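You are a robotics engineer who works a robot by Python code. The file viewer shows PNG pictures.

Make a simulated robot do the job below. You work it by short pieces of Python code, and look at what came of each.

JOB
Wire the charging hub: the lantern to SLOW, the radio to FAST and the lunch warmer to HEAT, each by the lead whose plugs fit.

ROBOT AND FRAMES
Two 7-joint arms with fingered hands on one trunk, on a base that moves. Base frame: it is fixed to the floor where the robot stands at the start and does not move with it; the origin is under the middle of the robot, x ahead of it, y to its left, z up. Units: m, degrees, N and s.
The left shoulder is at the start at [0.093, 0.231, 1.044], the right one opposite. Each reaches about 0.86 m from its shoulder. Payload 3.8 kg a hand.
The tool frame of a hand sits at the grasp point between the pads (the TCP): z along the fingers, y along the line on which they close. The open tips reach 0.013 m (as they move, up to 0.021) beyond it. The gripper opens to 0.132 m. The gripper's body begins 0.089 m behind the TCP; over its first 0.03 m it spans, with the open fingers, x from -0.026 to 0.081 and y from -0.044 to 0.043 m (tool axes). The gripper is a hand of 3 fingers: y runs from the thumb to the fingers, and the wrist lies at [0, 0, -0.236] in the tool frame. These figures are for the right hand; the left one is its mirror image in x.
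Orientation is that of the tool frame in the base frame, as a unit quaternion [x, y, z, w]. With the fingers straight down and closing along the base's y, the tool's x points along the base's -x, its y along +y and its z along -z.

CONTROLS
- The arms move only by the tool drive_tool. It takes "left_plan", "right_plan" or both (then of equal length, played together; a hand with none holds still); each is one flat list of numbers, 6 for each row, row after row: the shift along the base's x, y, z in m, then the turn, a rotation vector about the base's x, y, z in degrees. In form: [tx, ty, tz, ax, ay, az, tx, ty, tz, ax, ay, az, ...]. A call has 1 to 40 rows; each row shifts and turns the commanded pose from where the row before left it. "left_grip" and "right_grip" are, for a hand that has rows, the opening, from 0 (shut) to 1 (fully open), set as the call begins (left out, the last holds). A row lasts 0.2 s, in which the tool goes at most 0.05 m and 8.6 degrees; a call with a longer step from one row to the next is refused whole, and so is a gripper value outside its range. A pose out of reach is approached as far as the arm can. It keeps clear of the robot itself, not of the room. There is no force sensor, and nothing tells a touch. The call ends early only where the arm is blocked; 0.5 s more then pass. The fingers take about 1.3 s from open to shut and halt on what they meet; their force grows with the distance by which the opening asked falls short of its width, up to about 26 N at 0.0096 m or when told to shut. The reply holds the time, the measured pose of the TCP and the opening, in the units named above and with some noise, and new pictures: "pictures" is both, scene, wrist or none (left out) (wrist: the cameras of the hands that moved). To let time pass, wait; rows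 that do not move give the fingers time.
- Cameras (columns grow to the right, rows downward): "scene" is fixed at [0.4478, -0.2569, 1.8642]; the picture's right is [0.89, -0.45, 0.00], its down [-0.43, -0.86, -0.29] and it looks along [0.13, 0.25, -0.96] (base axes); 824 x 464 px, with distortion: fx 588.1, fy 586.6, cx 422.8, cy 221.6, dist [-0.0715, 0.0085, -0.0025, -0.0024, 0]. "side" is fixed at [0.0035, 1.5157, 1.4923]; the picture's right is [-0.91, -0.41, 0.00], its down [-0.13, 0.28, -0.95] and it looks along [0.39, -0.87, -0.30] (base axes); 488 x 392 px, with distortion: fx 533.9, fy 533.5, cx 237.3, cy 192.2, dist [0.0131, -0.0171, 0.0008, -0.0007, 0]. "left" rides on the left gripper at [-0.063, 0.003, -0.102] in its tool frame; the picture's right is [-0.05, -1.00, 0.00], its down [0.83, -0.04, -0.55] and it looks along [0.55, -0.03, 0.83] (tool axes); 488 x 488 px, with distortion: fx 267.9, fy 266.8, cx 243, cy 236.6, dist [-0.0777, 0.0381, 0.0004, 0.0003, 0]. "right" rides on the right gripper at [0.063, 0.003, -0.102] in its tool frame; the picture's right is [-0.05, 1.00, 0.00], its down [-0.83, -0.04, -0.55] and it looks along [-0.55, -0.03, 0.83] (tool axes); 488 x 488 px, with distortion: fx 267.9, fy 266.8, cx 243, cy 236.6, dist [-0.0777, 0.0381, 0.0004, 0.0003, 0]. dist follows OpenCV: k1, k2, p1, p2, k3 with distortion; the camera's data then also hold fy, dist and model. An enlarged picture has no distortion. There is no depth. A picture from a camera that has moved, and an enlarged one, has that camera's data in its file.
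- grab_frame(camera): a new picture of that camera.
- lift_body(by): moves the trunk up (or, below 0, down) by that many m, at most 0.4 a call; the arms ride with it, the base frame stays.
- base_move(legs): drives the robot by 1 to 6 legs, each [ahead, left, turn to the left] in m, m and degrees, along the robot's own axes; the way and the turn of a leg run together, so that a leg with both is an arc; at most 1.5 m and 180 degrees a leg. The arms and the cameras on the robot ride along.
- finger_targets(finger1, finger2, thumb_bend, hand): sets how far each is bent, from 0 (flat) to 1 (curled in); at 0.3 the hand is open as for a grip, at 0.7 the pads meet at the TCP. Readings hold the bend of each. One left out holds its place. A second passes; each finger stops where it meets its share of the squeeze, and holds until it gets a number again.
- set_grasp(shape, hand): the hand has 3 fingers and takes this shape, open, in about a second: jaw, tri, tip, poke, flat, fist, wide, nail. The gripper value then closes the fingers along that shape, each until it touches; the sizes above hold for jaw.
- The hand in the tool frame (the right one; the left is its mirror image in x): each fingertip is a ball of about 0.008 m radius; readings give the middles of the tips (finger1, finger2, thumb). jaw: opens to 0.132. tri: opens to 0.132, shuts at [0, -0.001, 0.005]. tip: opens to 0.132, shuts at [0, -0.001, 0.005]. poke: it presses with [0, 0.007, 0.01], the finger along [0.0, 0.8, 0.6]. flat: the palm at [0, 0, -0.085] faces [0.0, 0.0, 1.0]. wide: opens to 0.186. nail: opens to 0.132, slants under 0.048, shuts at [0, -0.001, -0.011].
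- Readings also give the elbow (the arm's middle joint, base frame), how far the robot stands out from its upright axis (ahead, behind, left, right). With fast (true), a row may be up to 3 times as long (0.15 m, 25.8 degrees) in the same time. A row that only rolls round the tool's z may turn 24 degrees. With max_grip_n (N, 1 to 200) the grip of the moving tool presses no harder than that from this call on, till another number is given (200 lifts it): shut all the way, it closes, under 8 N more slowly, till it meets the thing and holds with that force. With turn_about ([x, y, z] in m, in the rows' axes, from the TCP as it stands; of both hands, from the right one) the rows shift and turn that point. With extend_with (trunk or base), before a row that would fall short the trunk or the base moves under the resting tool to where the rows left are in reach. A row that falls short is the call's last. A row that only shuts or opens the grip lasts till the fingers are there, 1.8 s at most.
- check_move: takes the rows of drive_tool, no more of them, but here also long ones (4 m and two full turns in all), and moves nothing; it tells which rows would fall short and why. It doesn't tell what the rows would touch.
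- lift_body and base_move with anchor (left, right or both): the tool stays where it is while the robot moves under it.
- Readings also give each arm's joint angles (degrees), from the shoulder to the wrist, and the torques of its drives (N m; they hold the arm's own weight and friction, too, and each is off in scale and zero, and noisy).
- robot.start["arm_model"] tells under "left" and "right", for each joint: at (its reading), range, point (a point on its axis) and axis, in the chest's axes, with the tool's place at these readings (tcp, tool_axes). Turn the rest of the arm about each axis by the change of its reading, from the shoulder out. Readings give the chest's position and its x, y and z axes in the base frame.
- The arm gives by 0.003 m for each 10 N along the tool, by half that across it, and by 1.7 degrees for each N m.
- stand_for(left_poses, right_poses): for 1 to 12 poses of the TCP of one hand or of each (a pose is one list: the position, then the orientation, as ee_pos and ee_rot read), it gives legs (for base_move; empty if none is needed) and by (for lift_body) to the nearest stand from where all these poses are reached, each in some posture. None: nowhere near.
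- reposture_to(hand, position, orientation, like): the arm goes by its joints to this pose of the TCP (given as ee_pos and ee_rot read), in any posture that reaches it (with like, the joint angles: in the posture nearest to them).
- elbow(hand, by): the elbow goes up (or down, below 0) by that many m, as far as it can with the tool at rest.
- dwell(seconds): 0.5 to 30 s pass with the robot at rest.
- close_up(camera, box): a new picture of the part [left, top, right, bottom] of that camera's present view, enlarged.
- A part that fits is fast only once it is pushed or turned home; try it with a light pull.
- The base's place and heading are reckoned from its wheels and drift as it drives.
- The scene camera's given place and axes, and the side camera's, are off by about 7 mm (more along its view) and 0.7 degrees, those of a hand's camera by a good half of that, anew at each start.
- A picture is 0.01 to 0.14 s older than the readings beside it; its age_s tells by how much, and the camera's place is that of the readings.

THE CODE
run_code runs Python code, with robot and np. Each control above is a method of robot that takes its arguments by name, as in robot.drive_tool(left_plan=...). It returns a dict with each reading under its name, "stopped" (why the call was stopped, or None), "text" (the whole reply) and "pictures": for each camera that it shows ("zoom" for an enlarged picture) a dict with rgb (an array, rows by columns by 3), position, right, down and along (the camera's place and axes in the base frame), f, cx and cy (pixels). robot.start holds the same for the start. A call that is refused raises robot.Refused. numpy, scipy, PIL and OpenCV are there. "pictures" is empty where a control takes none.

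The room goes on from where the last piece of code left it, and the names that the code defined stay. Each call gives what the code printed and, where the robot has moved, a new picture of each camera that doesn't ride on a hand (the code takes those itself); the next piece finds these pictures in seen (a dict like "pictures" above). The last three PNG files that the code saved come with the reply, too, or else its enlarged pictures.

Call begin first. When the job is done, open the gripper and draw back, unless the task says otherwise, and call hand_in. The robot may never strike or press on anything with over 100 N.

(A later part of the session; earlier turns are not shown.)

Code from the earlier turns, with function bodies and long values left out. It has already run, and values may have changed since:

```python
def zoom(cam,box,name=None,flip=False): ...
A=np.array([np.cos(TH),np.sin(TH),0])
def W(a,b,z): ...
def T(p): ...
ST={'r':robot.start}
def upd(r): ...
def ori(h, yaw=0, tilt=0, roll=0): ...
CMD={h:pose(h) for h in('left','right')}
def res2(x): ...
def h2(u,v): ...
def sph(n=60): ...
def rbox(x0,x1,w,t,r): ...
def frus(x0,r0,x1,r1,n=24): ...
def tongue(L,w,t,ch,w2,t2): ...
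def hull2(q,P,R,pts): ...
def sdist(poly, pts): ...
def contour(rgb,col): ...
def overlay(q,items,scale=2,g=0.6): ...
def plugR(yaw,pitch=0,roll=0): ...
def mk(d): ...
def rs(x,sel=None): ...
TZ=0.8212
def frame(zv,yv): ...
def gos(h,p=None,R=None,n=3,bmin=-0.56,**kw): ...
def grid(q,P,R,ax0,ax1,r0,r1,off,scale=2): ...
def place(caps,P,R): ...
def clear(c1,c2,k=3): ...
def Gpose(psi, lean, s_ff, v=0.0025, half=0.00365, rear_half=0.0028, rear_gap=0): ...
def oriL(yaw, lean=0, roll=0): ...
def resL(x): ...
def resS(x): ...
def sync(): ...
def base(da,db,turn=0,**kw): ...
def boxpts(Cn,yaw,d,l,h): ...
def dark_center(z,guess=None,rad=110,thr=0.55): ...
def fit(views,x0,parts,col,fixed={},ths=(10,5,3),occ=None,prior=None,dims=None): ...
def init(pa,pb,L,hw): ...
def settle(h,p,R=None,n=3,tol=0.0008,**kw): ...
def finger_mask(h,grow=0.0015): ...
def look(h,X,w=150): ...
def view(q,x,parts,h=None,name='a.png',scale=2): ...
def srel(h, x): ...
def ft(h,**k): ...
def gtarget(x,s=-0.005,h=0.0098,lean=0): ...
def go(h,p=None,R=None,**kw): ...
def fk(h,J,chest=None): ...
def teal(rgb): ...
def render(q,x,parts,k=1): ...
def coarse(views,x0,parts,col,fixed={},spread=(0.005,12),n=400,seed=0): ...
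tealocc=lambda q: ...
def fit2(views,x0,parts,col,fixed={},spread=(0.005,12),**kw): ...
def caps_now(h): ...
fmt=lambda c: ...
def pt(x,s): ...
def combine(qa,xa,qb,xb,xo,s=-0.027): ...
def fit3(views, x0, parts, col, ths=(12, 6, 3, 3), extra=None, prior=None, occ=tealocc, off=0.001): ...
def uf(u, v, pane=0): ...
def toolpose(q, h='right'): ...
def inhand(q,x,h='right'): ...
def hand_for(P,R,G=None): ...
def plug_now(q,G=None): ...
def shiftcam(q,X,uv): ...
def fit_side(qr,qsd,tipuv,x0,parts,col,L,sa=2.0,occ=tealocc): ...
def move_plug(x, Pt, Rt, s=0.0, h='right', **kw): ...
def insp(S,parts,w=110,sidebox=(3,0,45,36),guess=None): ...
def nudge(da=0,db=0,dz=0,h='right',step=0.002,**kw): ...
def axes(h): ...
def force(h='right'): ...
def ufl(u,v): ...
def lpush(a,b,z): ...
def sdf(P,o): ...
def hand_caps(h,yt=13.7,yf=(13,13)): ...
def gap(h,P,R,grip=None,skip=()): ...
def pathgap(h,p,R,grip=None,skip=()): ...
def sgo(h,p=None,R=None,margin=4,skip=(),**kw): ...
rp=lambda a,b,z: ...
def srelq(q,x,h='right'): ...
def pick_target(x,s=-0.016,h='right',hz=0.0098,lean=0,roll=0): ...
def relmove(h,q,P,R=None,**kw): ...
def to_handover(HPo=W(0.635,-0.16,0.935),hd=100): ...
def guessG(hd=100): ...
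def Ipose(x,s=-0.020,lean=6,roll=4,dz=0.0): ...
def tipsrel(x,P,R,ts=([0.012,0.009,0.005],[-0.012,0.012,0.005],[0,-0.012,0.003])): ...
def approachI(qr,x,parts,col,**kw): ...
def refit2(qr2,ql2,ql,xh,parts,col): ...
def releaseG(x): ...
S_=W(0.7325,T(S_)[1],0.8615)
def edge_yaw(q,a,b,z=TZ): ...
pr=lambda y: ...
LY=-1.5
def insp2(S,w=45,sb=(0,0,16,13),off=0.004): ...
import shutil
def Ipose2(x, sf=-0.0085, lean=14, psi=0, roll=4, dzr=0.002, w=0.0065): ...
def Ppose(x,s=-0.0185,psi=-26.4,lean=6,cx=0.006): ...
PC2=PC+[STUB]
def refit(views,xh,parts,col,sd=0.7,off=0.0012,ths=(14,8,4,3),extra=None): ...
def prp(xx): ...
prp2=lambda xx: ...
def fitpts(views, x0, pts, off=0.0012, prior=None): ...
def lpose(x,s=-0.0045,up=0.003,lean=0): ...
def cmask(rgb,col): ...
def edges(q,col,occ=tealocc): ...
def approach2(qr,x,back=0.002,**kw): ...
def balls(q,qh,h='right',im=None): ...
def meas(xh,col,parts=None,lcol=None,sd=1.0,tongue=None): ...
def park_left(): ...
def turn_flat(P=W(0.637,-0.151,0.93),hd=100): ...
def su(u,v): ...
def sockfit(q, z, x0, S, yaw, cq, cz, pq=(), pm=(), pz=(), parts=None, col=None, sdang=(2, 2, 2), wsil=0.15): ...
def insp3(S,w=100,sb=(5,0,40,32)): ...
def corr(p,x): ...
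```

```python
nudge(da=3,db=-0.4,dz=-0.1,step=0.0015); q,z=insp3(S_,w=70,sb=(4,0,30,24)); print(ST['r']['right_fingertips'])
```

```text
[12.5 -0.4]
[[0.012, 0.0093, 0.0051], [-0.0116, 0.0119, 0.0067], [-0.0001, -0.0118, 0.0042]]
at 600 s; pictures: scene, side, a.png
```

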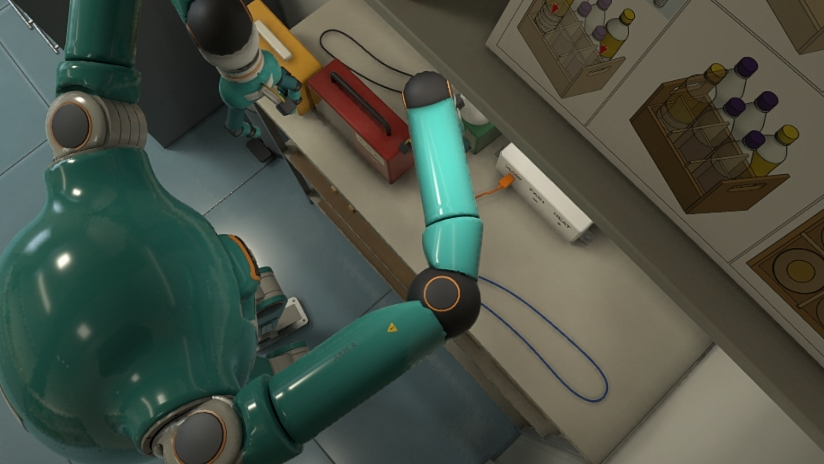

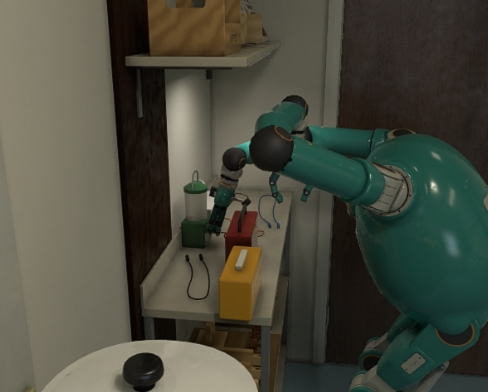

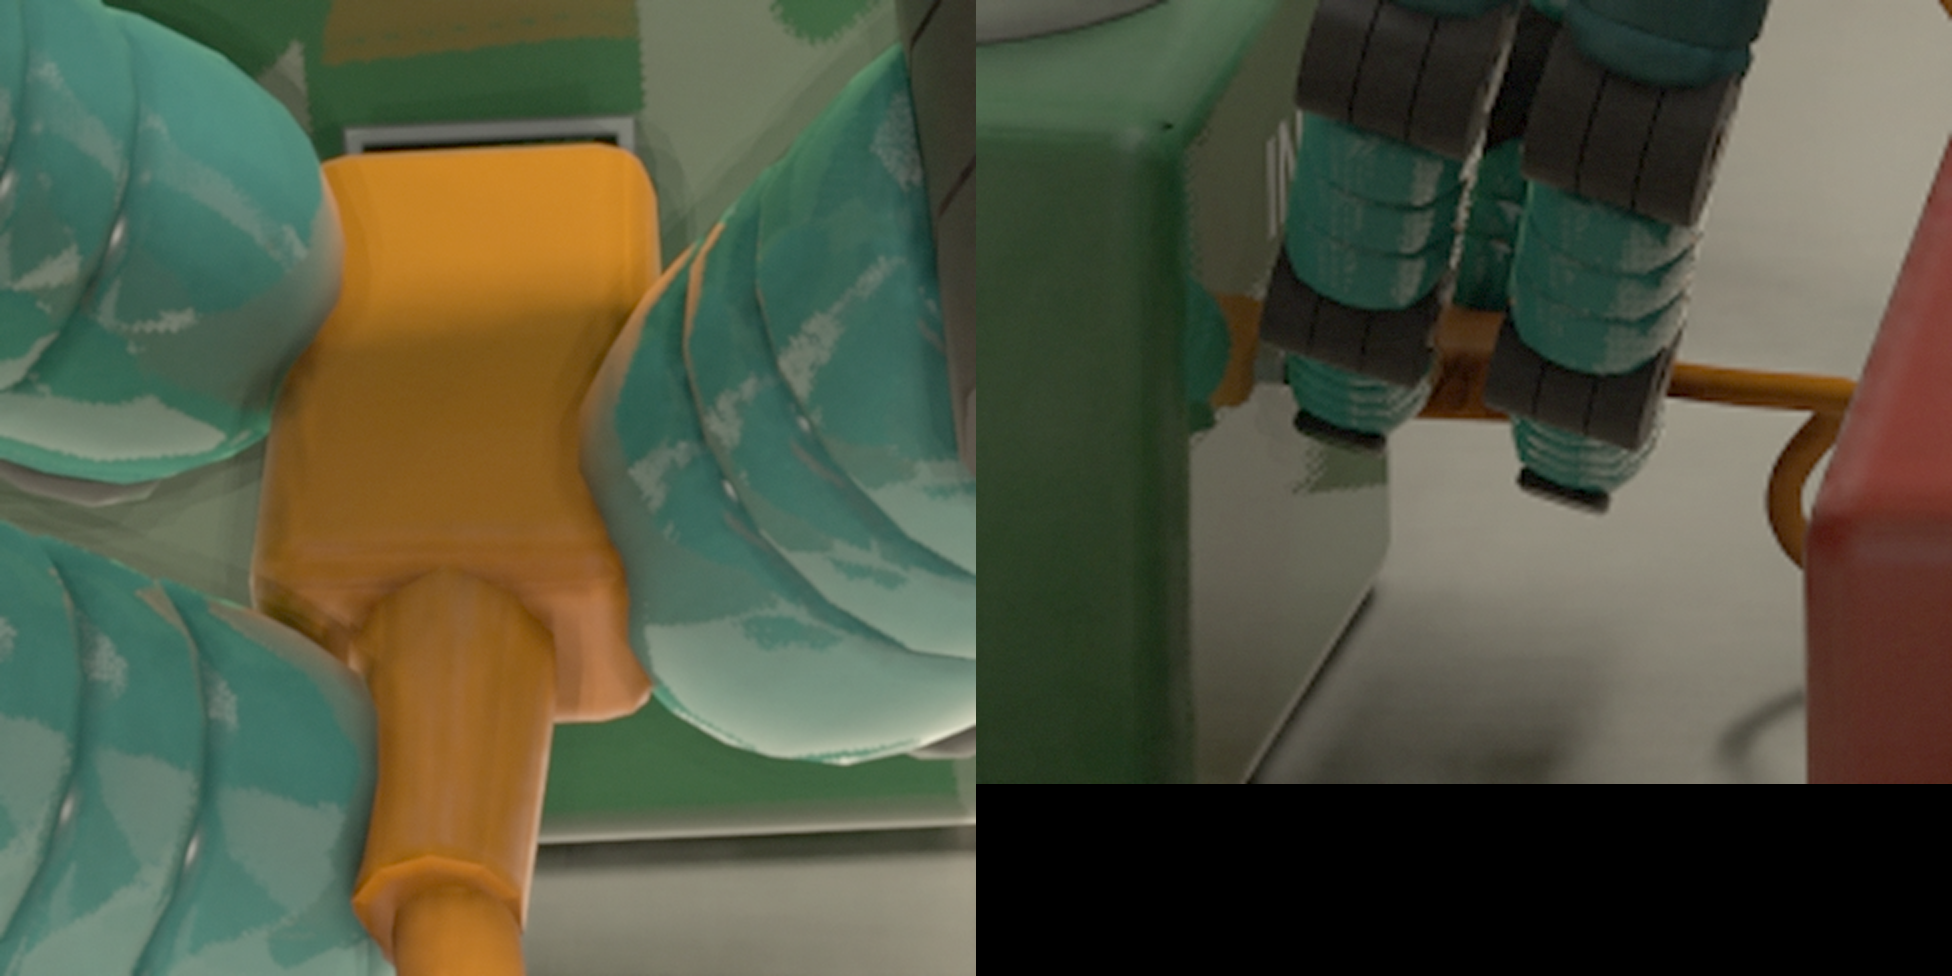

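```python
nudge(da=2,db=-0.2,step=0.002); q,z=insp3(S_,w=70,sb=(4,0,30,24)); print(ST['r']['right_fingertips'])
```

```text
[10.8  0.2]
[[0.012, 0.0093, 0.0051], [-0.0116, 0.0119, 0.0067], [-0.0001, -0.0118, 0.0042]]
at 603 s; pictures: scene, side, a.png
```

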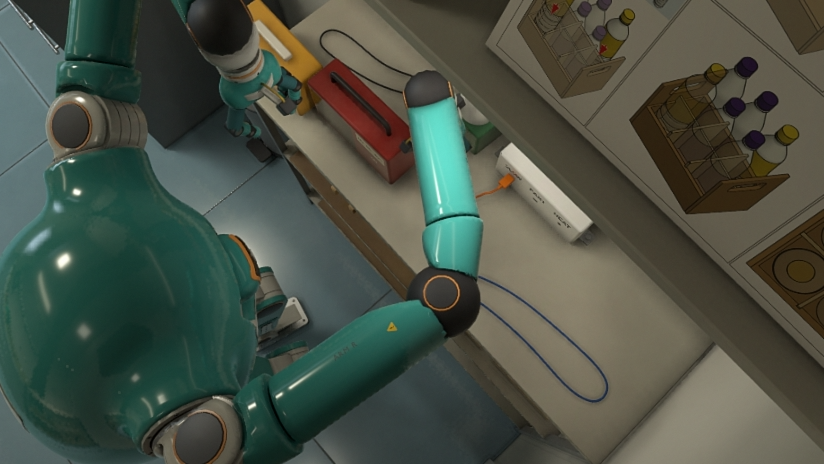

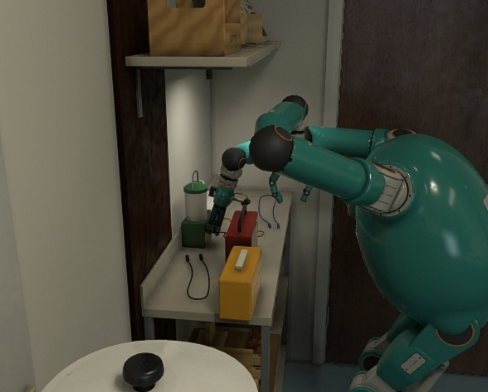

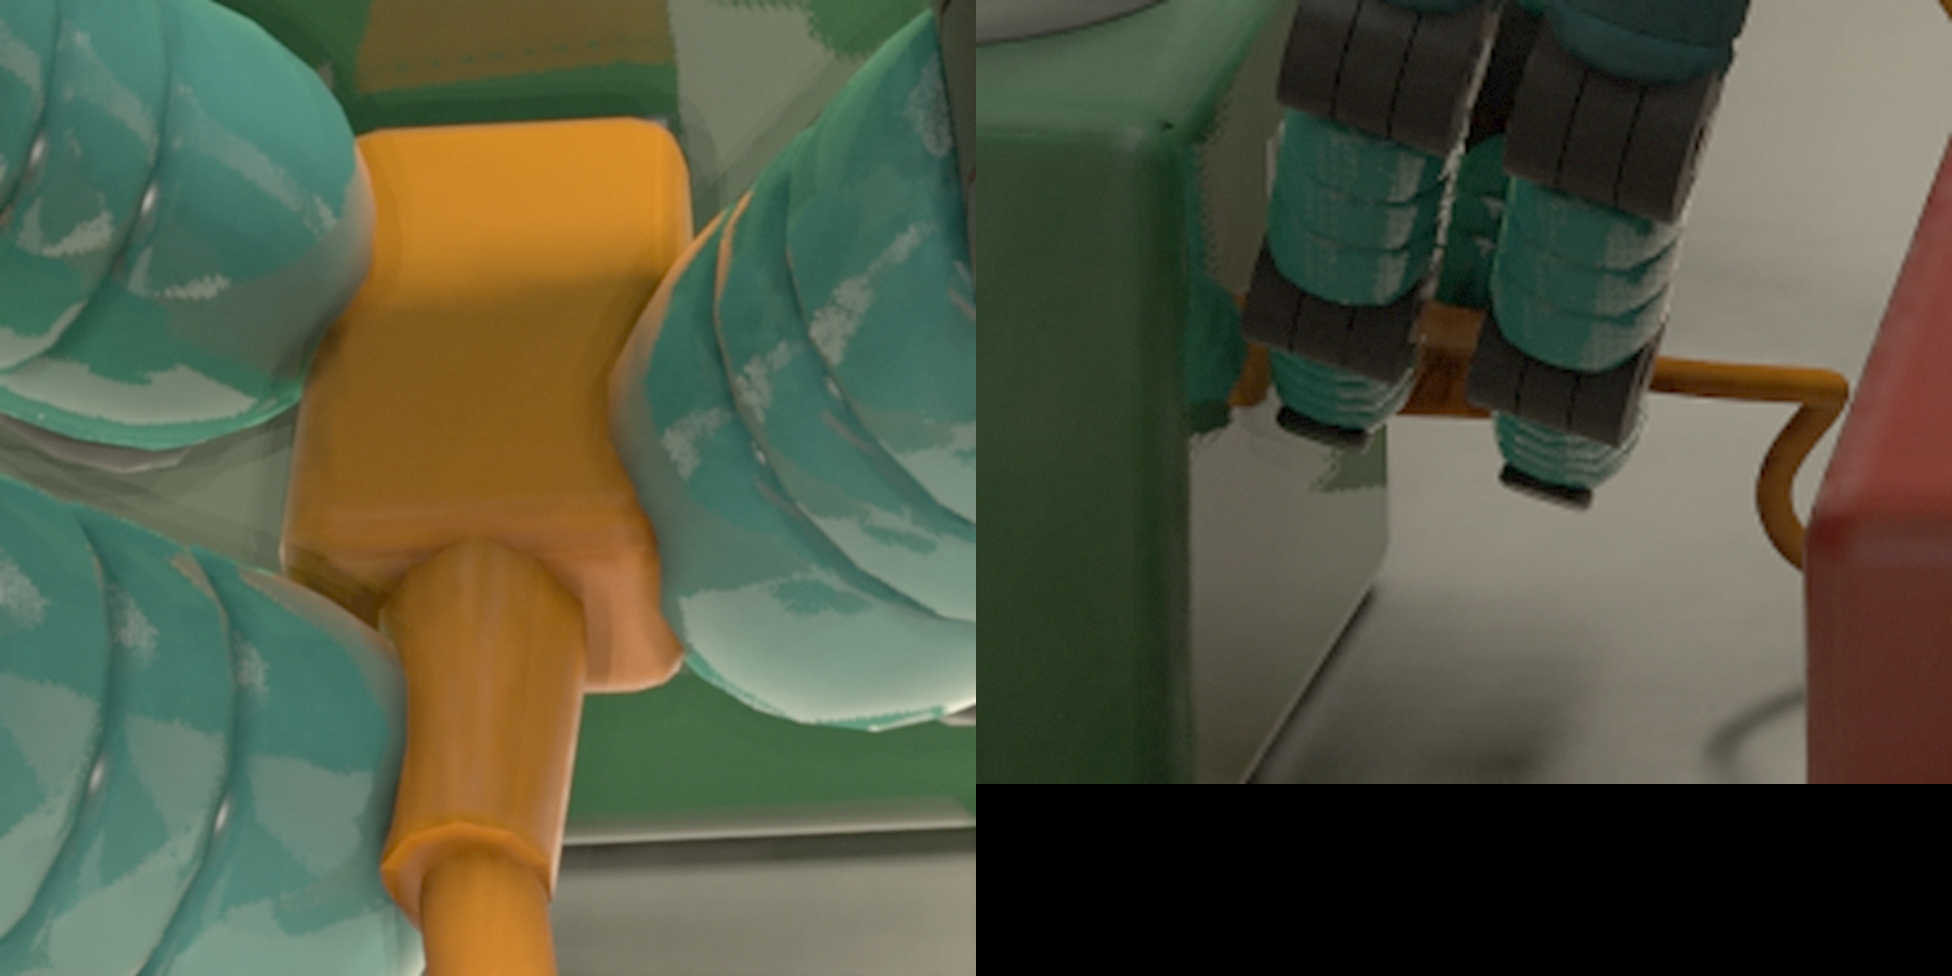

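```python
for d in (-3,-2,-1.5):
    nudge(da=d); upd(robot.dwell(seconds=0.5)); f_=force(); print(f_)
    if f_[0]<2: break
q,z=insp3(S_,w=70,sb=(4,0,30,24))
```

```text
[ 2.7 -2.2]
[-0.1 -2.9]
[-2.3 -2.6]
at 605 s; pictures: scene, side, a.png
```

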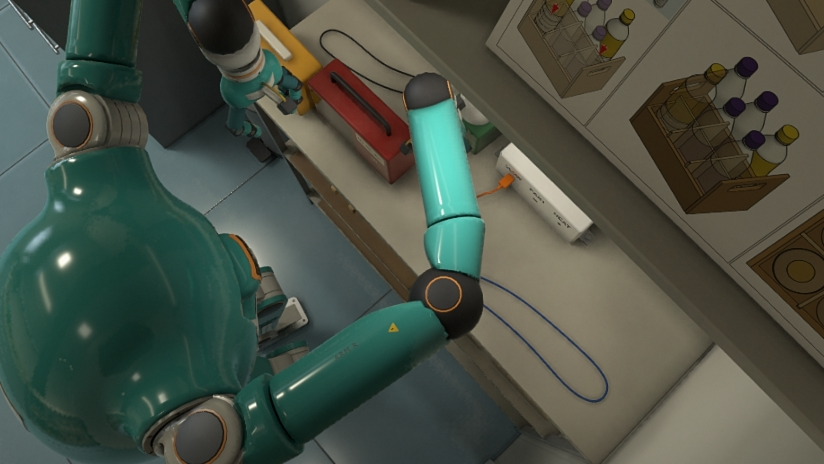

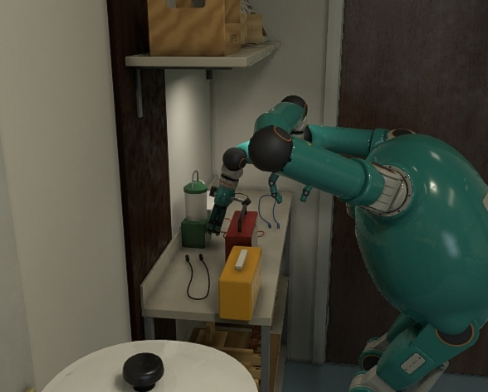

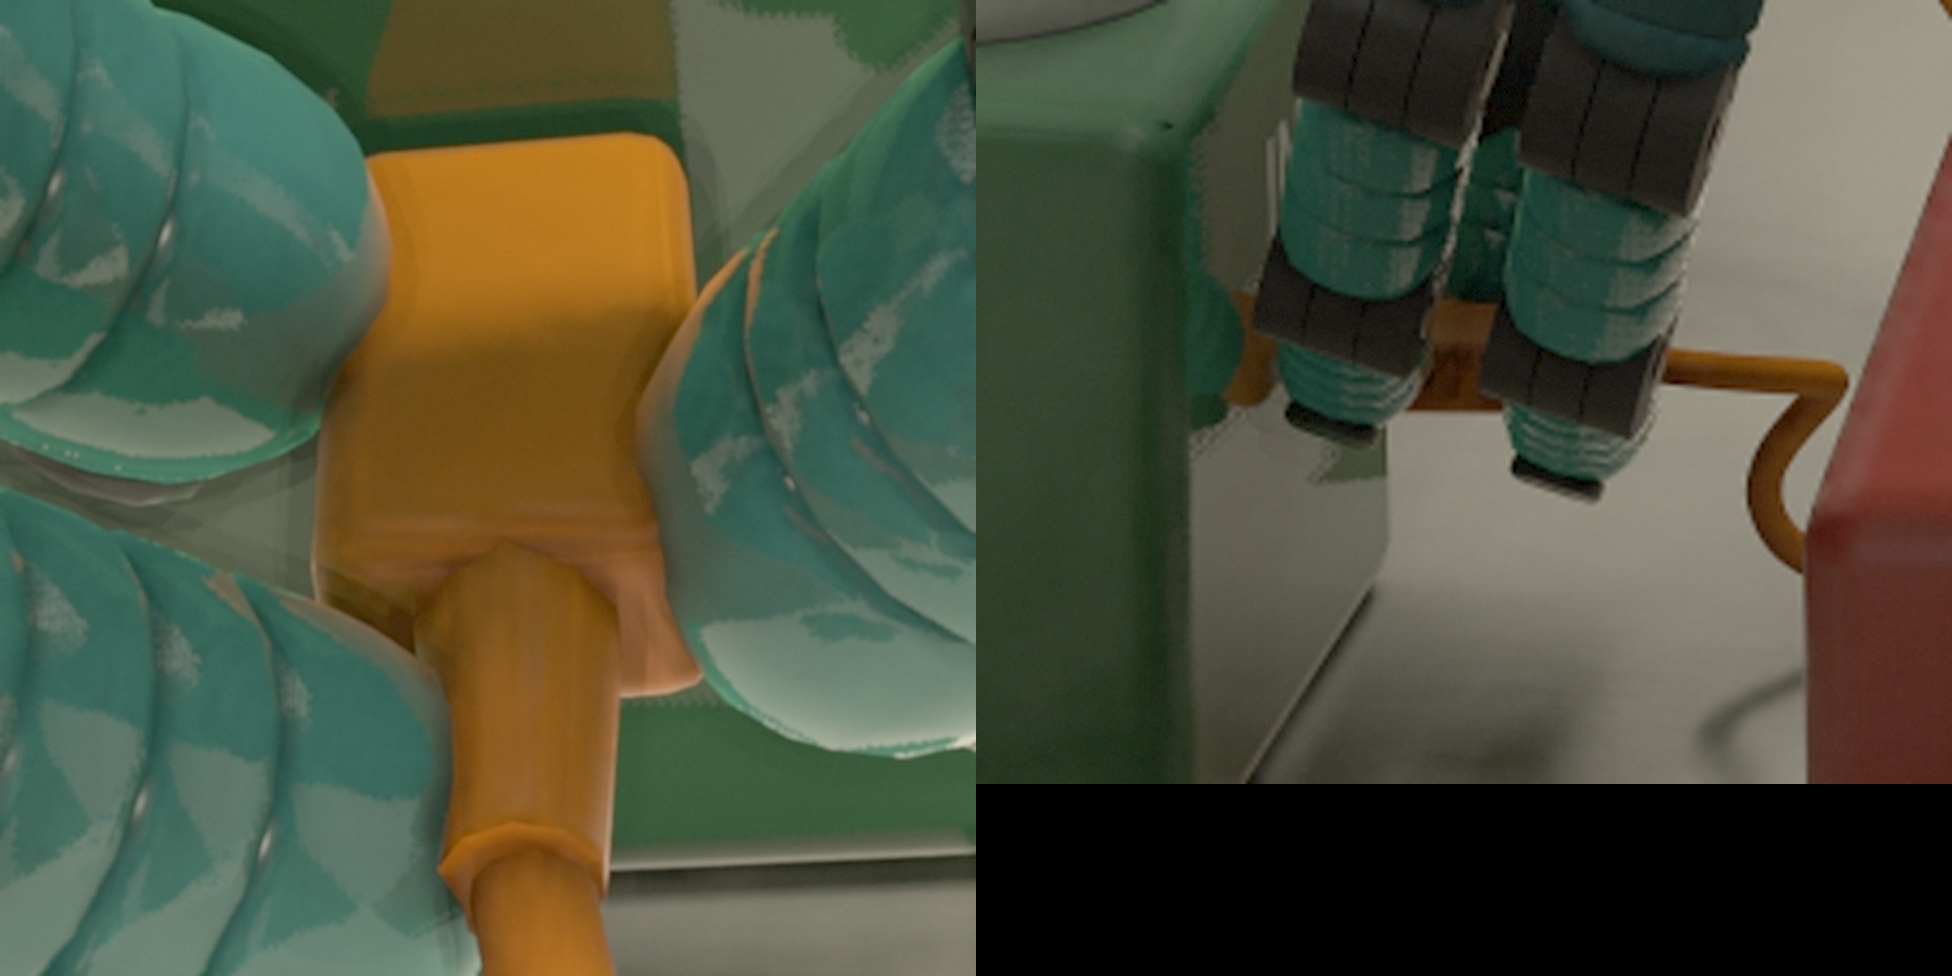

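```python
nudge(da=2,db=0.5); upd(robot.dwell(seconds=0.5)); print(force())
go('right',grip=0.16,quiet=True); upd(robot.dwell(seconds=0.5))
nudge(da=-7); q,z=insp3(S_,w=70,sb=(4,0,30,24))
```

```text
[ 4.7 -0.6]
[ 1.  -0.8]
at 610 s; pictures: scene, side, a.png
```

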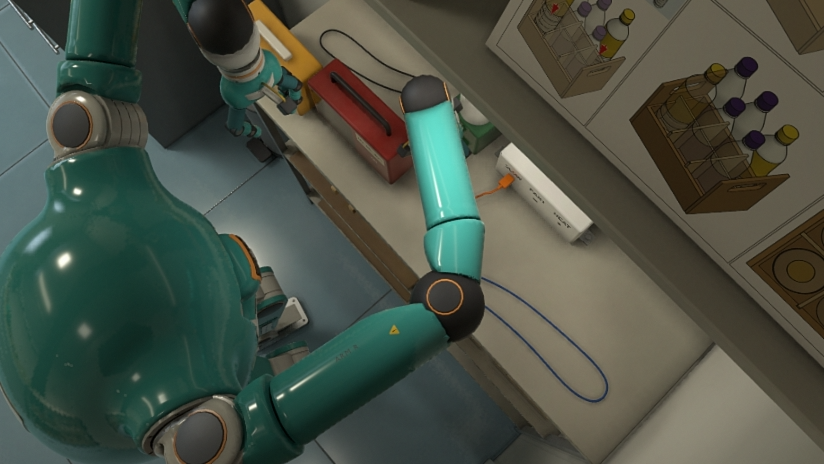

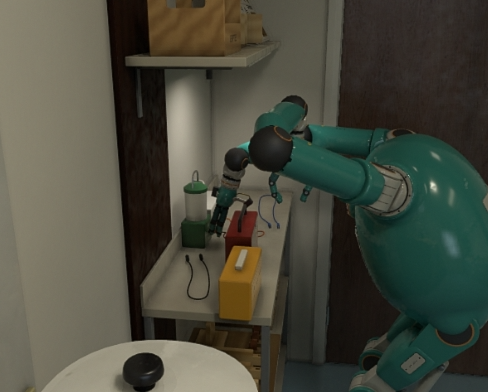

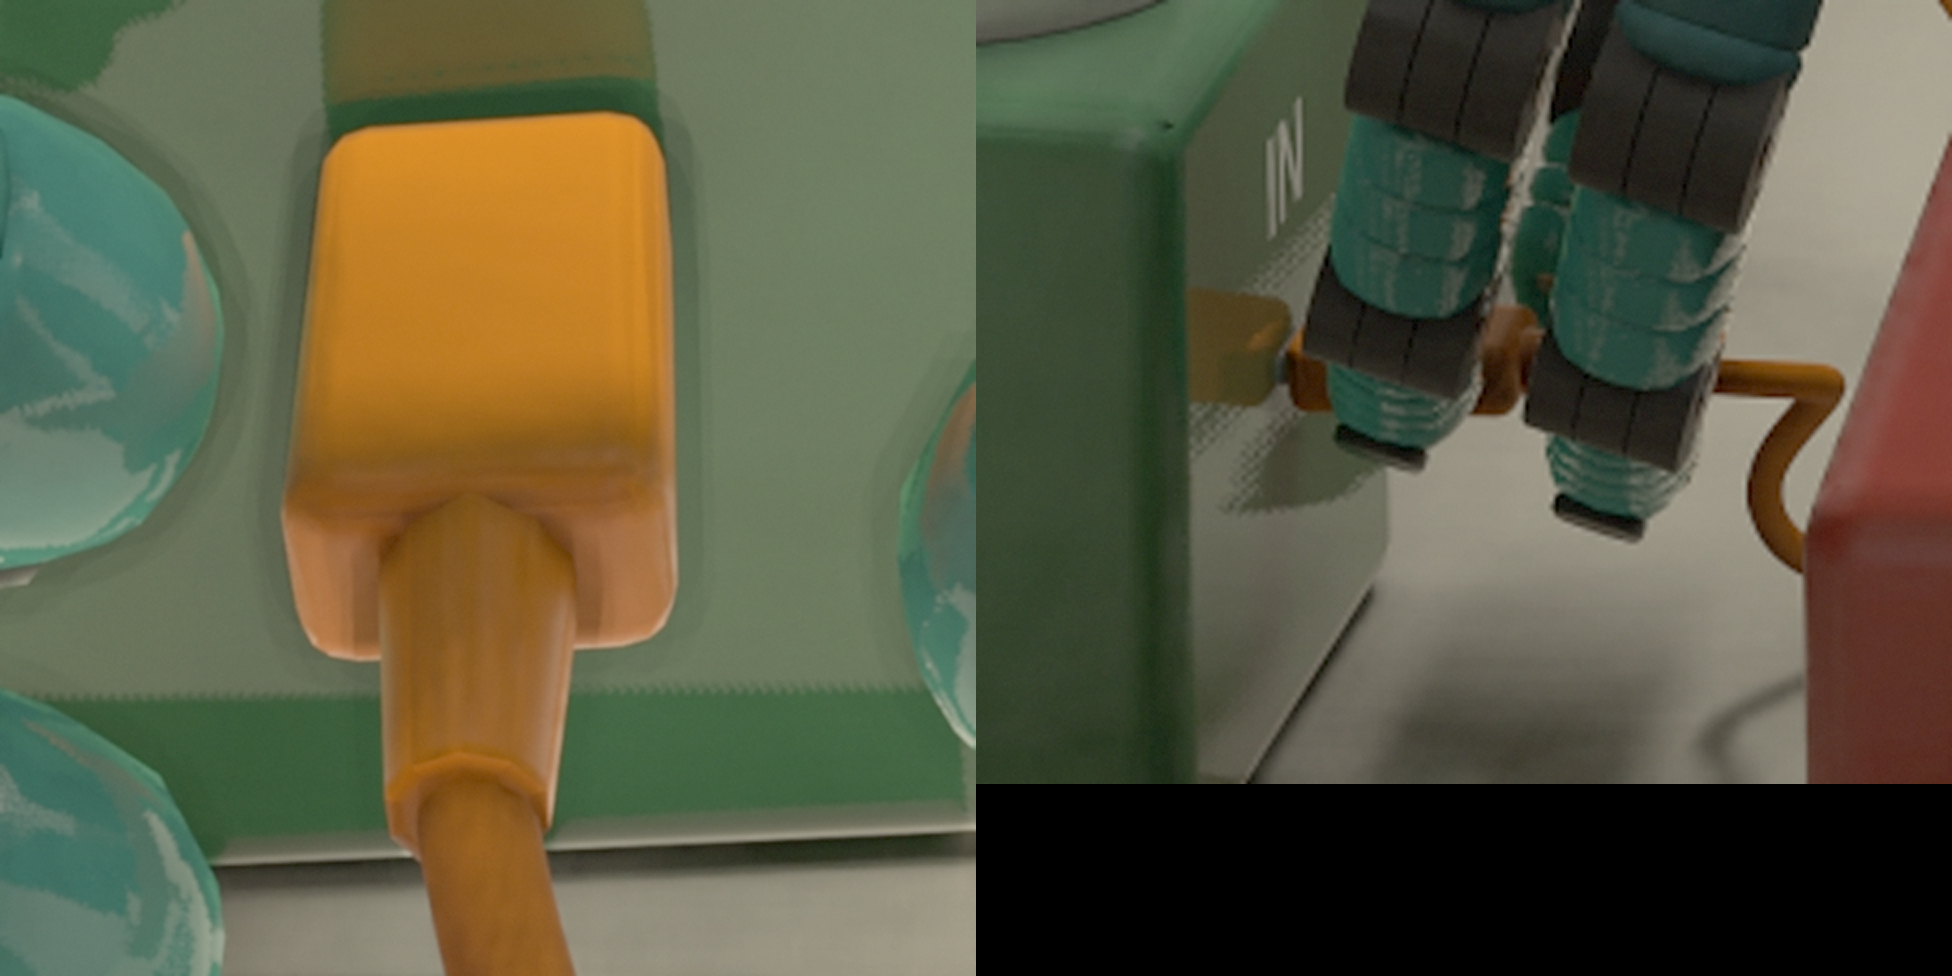

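```python
nudge(da=3.0,step=0.001); upd(robot.dwell(seconds=0.5))
xh=np.r_[T(S_)-[0.0005,0,0],LY,0,180]
q=look('right',S_-A*0.015,130); xh2,vv=refit([q],xh,PC2,'orange',sd=1,ths=(25,12,6,3)); print(srelq(q,xh2).round(1).tolist())
go('right',grip=0,max_grip_n=12,quiet=True); upd(robot.dwell(seconds=0.5)); print(force())
for d in (3,3,2):
    nudge(da=d,db=-0.1,step=0.002); upd(robot.dwell(seconds=0.5)); f_=force(); print(f_)
    if f_[0]>12.5: break
q,z=insp3(S_,w=70,sb=(4,0,30,24))
```

```text
fit [  0.7338  -0.0618   0.863   -3.583    0.5264 179.5766] n [372] rms 1.39 aux [1.2] sd [1.23 0.08 1.06 0.24 0.82 0.86]
[[-35.0, -18.4, -0.6], [-12.3, -19.3, -6.7], [-22.1, 20.5, -4.6]]
[ 1.1 -1.2]
[ 5.6 -1.1]
[10.7 -0.4]
[13.4  0.6]
[13.2  0.4]
at 617 s; pictures: scene, side, a.png
```

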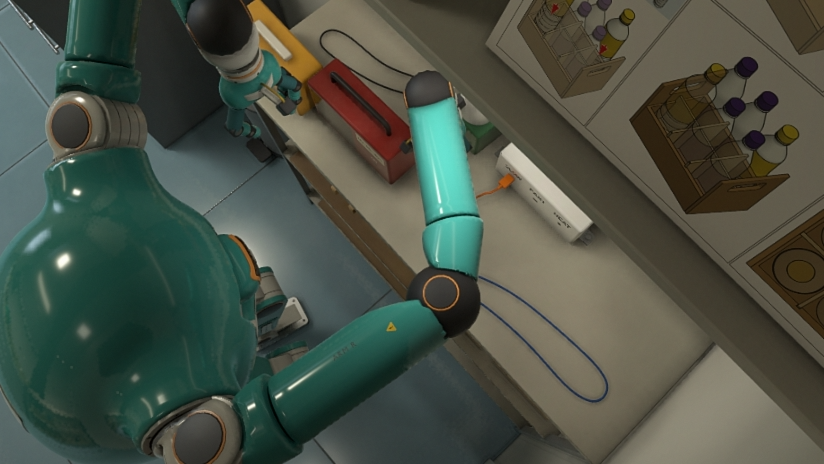

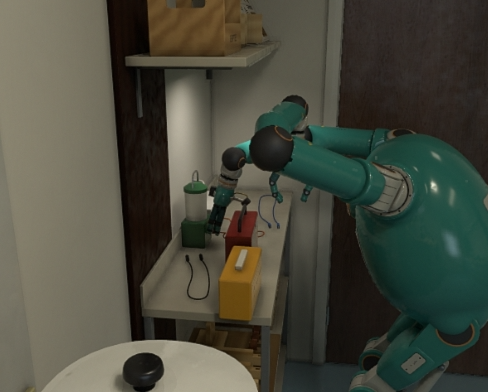

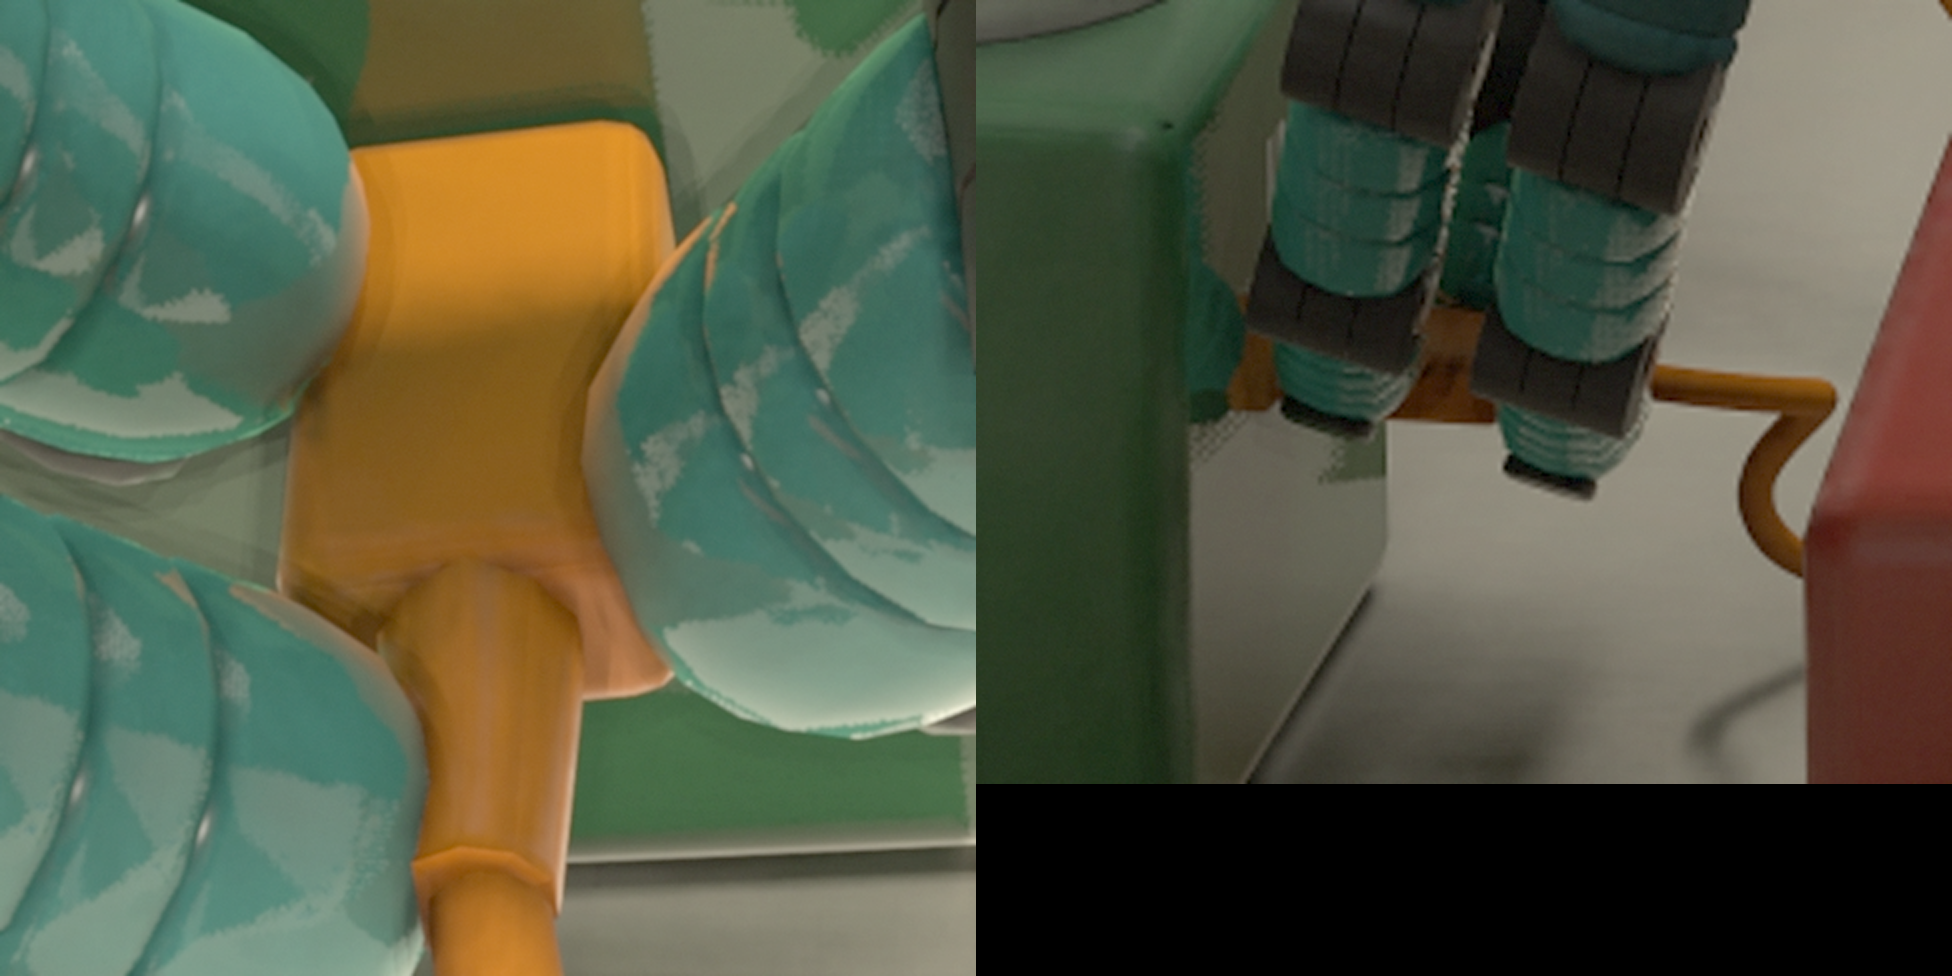

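```python
for d in (-3,-2,-1.5,-1.5,-1):
    nudge(da=d); upd(robot.dwell(seconds=0.5)); f_=force(); print(f_)
    if f_[0]<-2.5: break
q,z=insp3(S_,w=70,sb=(4,0,30,24)); shutil.copy('a.png','b.png')
nudge(da=1.2); upd(robot.dwell(seconds=0.5)); print(force())
go('right',grip=0.16,quiet=True); upd(robot.dwell(seconds=0.5))
nudge(da=-7); nudge(dz=12); q,z=insp3(S_,w=70,sb=(4,0,30,24))
```

```text
[ 7.  -0.2]
[ 1.2 -1.1]
[ 1.  -1.2]
[-3.4 -2.4]
[-3.  -2.4]
[-0.7 -1.8]
[ 1.2 -0.8]
at 627 s; pictures: scene, side, b.png, a.png
```

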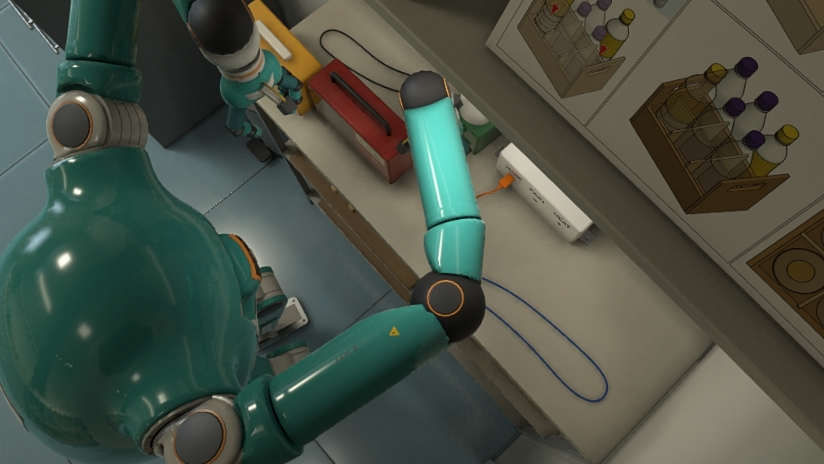

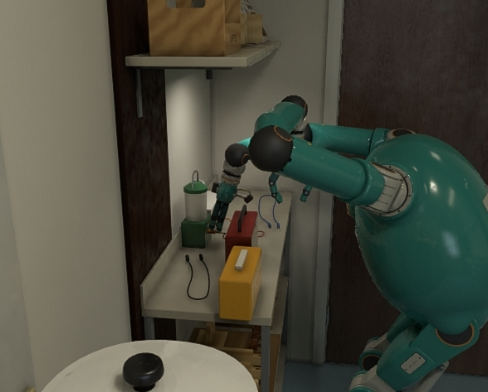

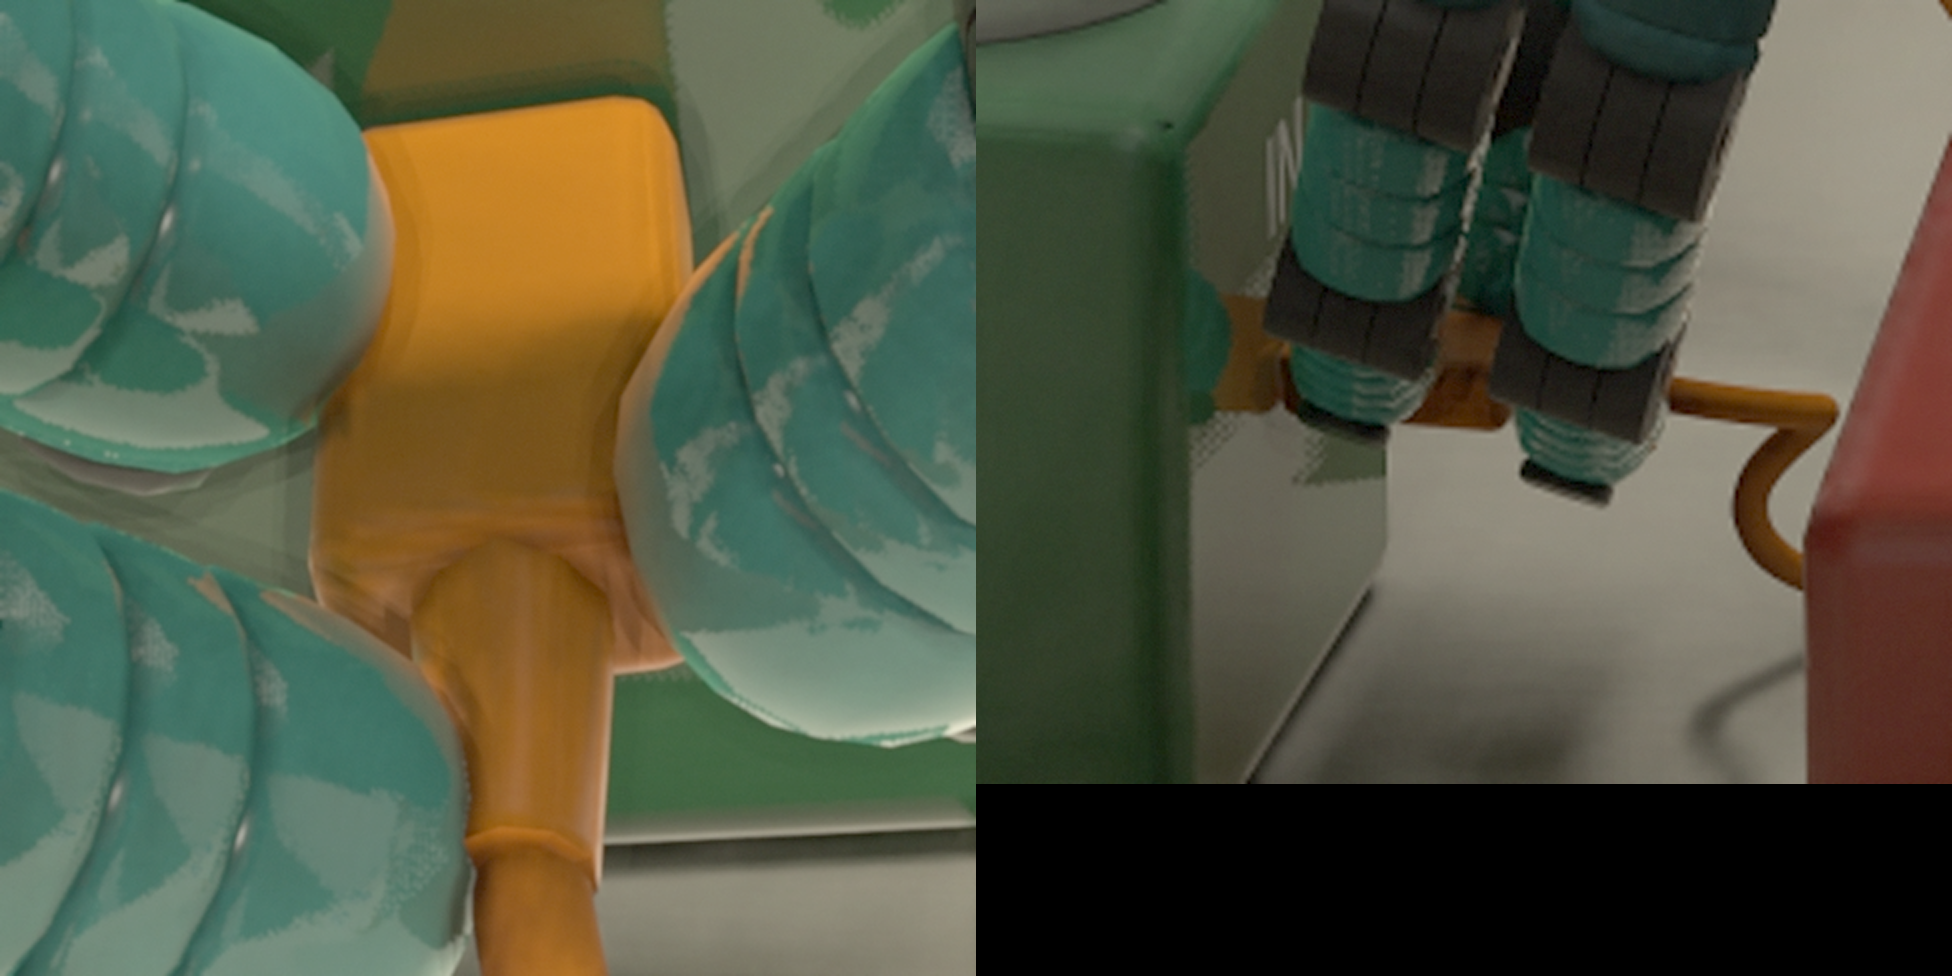

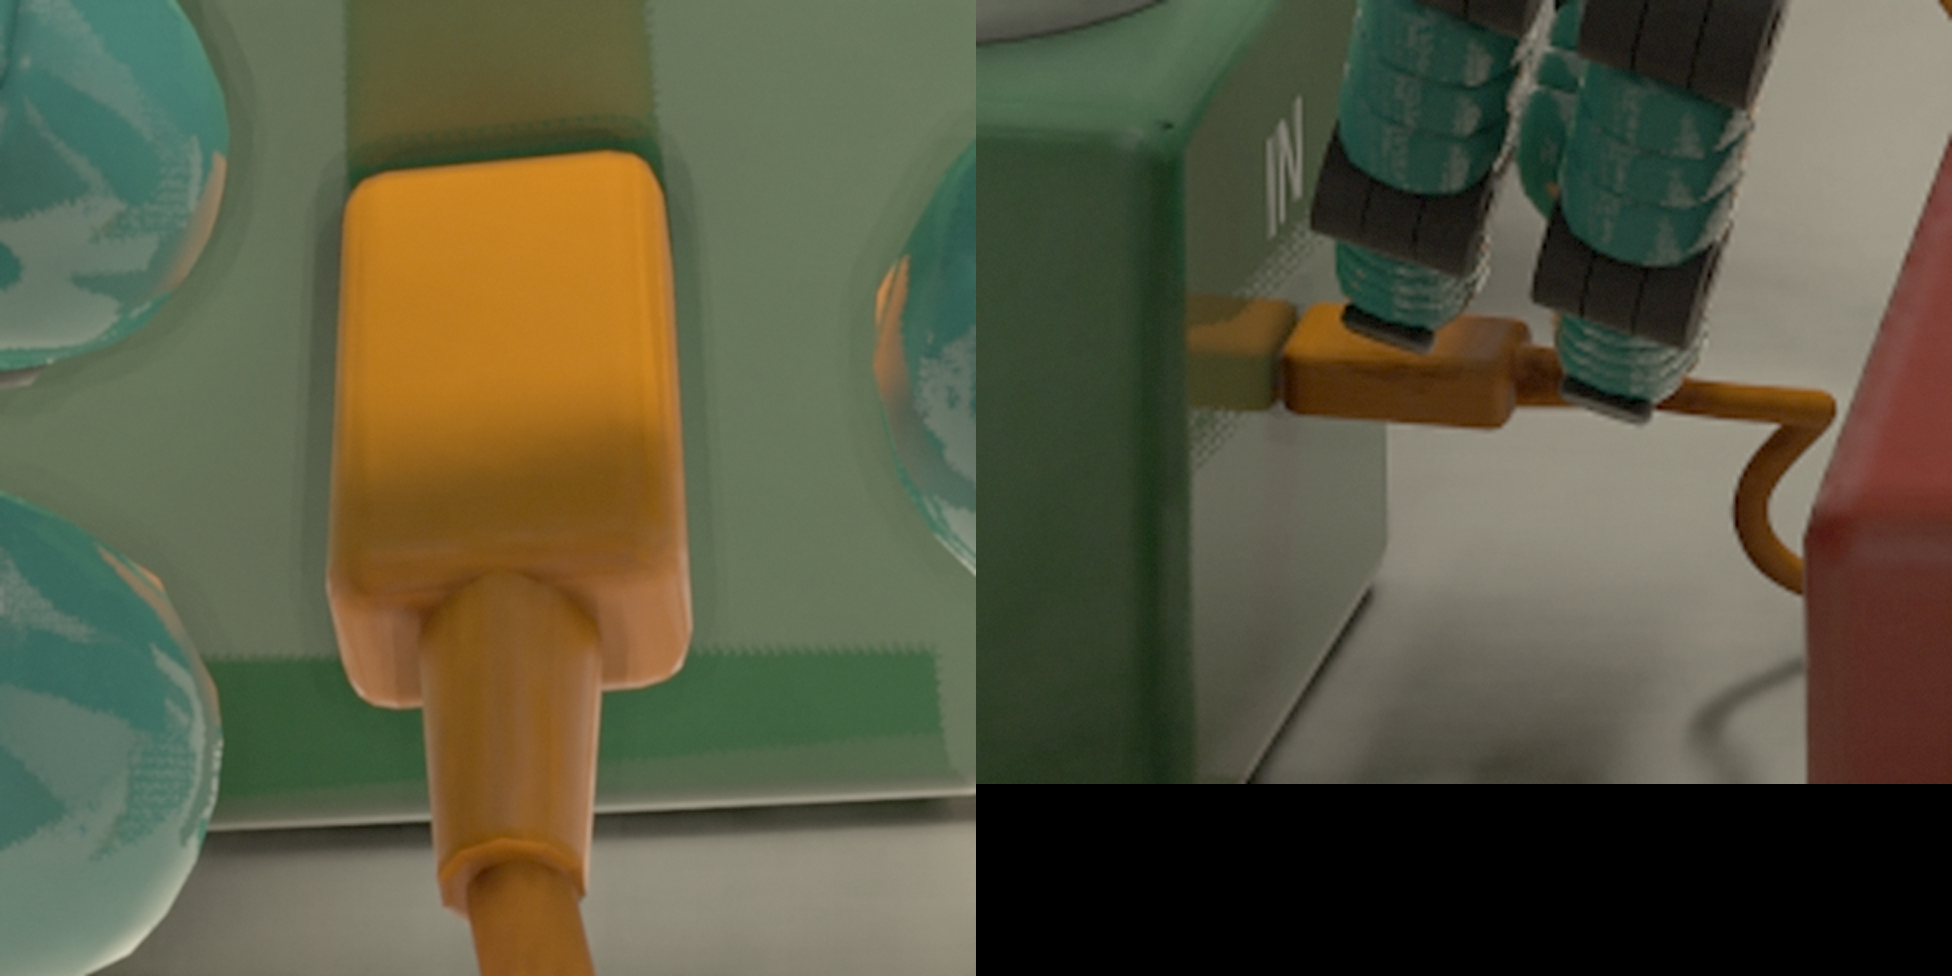

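```python
p0,R0=CMD['right']
sgo('right',p0+W(0,-0.012,0.018),step=0.008,quiet=True,margin=3)
sgo('right',W(0.68,-0.115,0.935),ori('right',5,10),step=0.012,quiet=True)
sgo('right',W(0.63,-0.20,0.96),ori('right',45,0),step=0.02,quiet=True)
sgo('right',W(0.57,-0.30,0.96),ori('right',95,0),step=0.02,grip=0.35,quiet=True); upd(robot.dwell(seconds=0.5))
qr=look('right',W(0.6,-0.2,TZ),330); view(qr,None,None)
z=zoom('scene',[380,90,640,420],'b.png')
```

```text
at 634 s; pictures: scene, side, a.png, b.png
```

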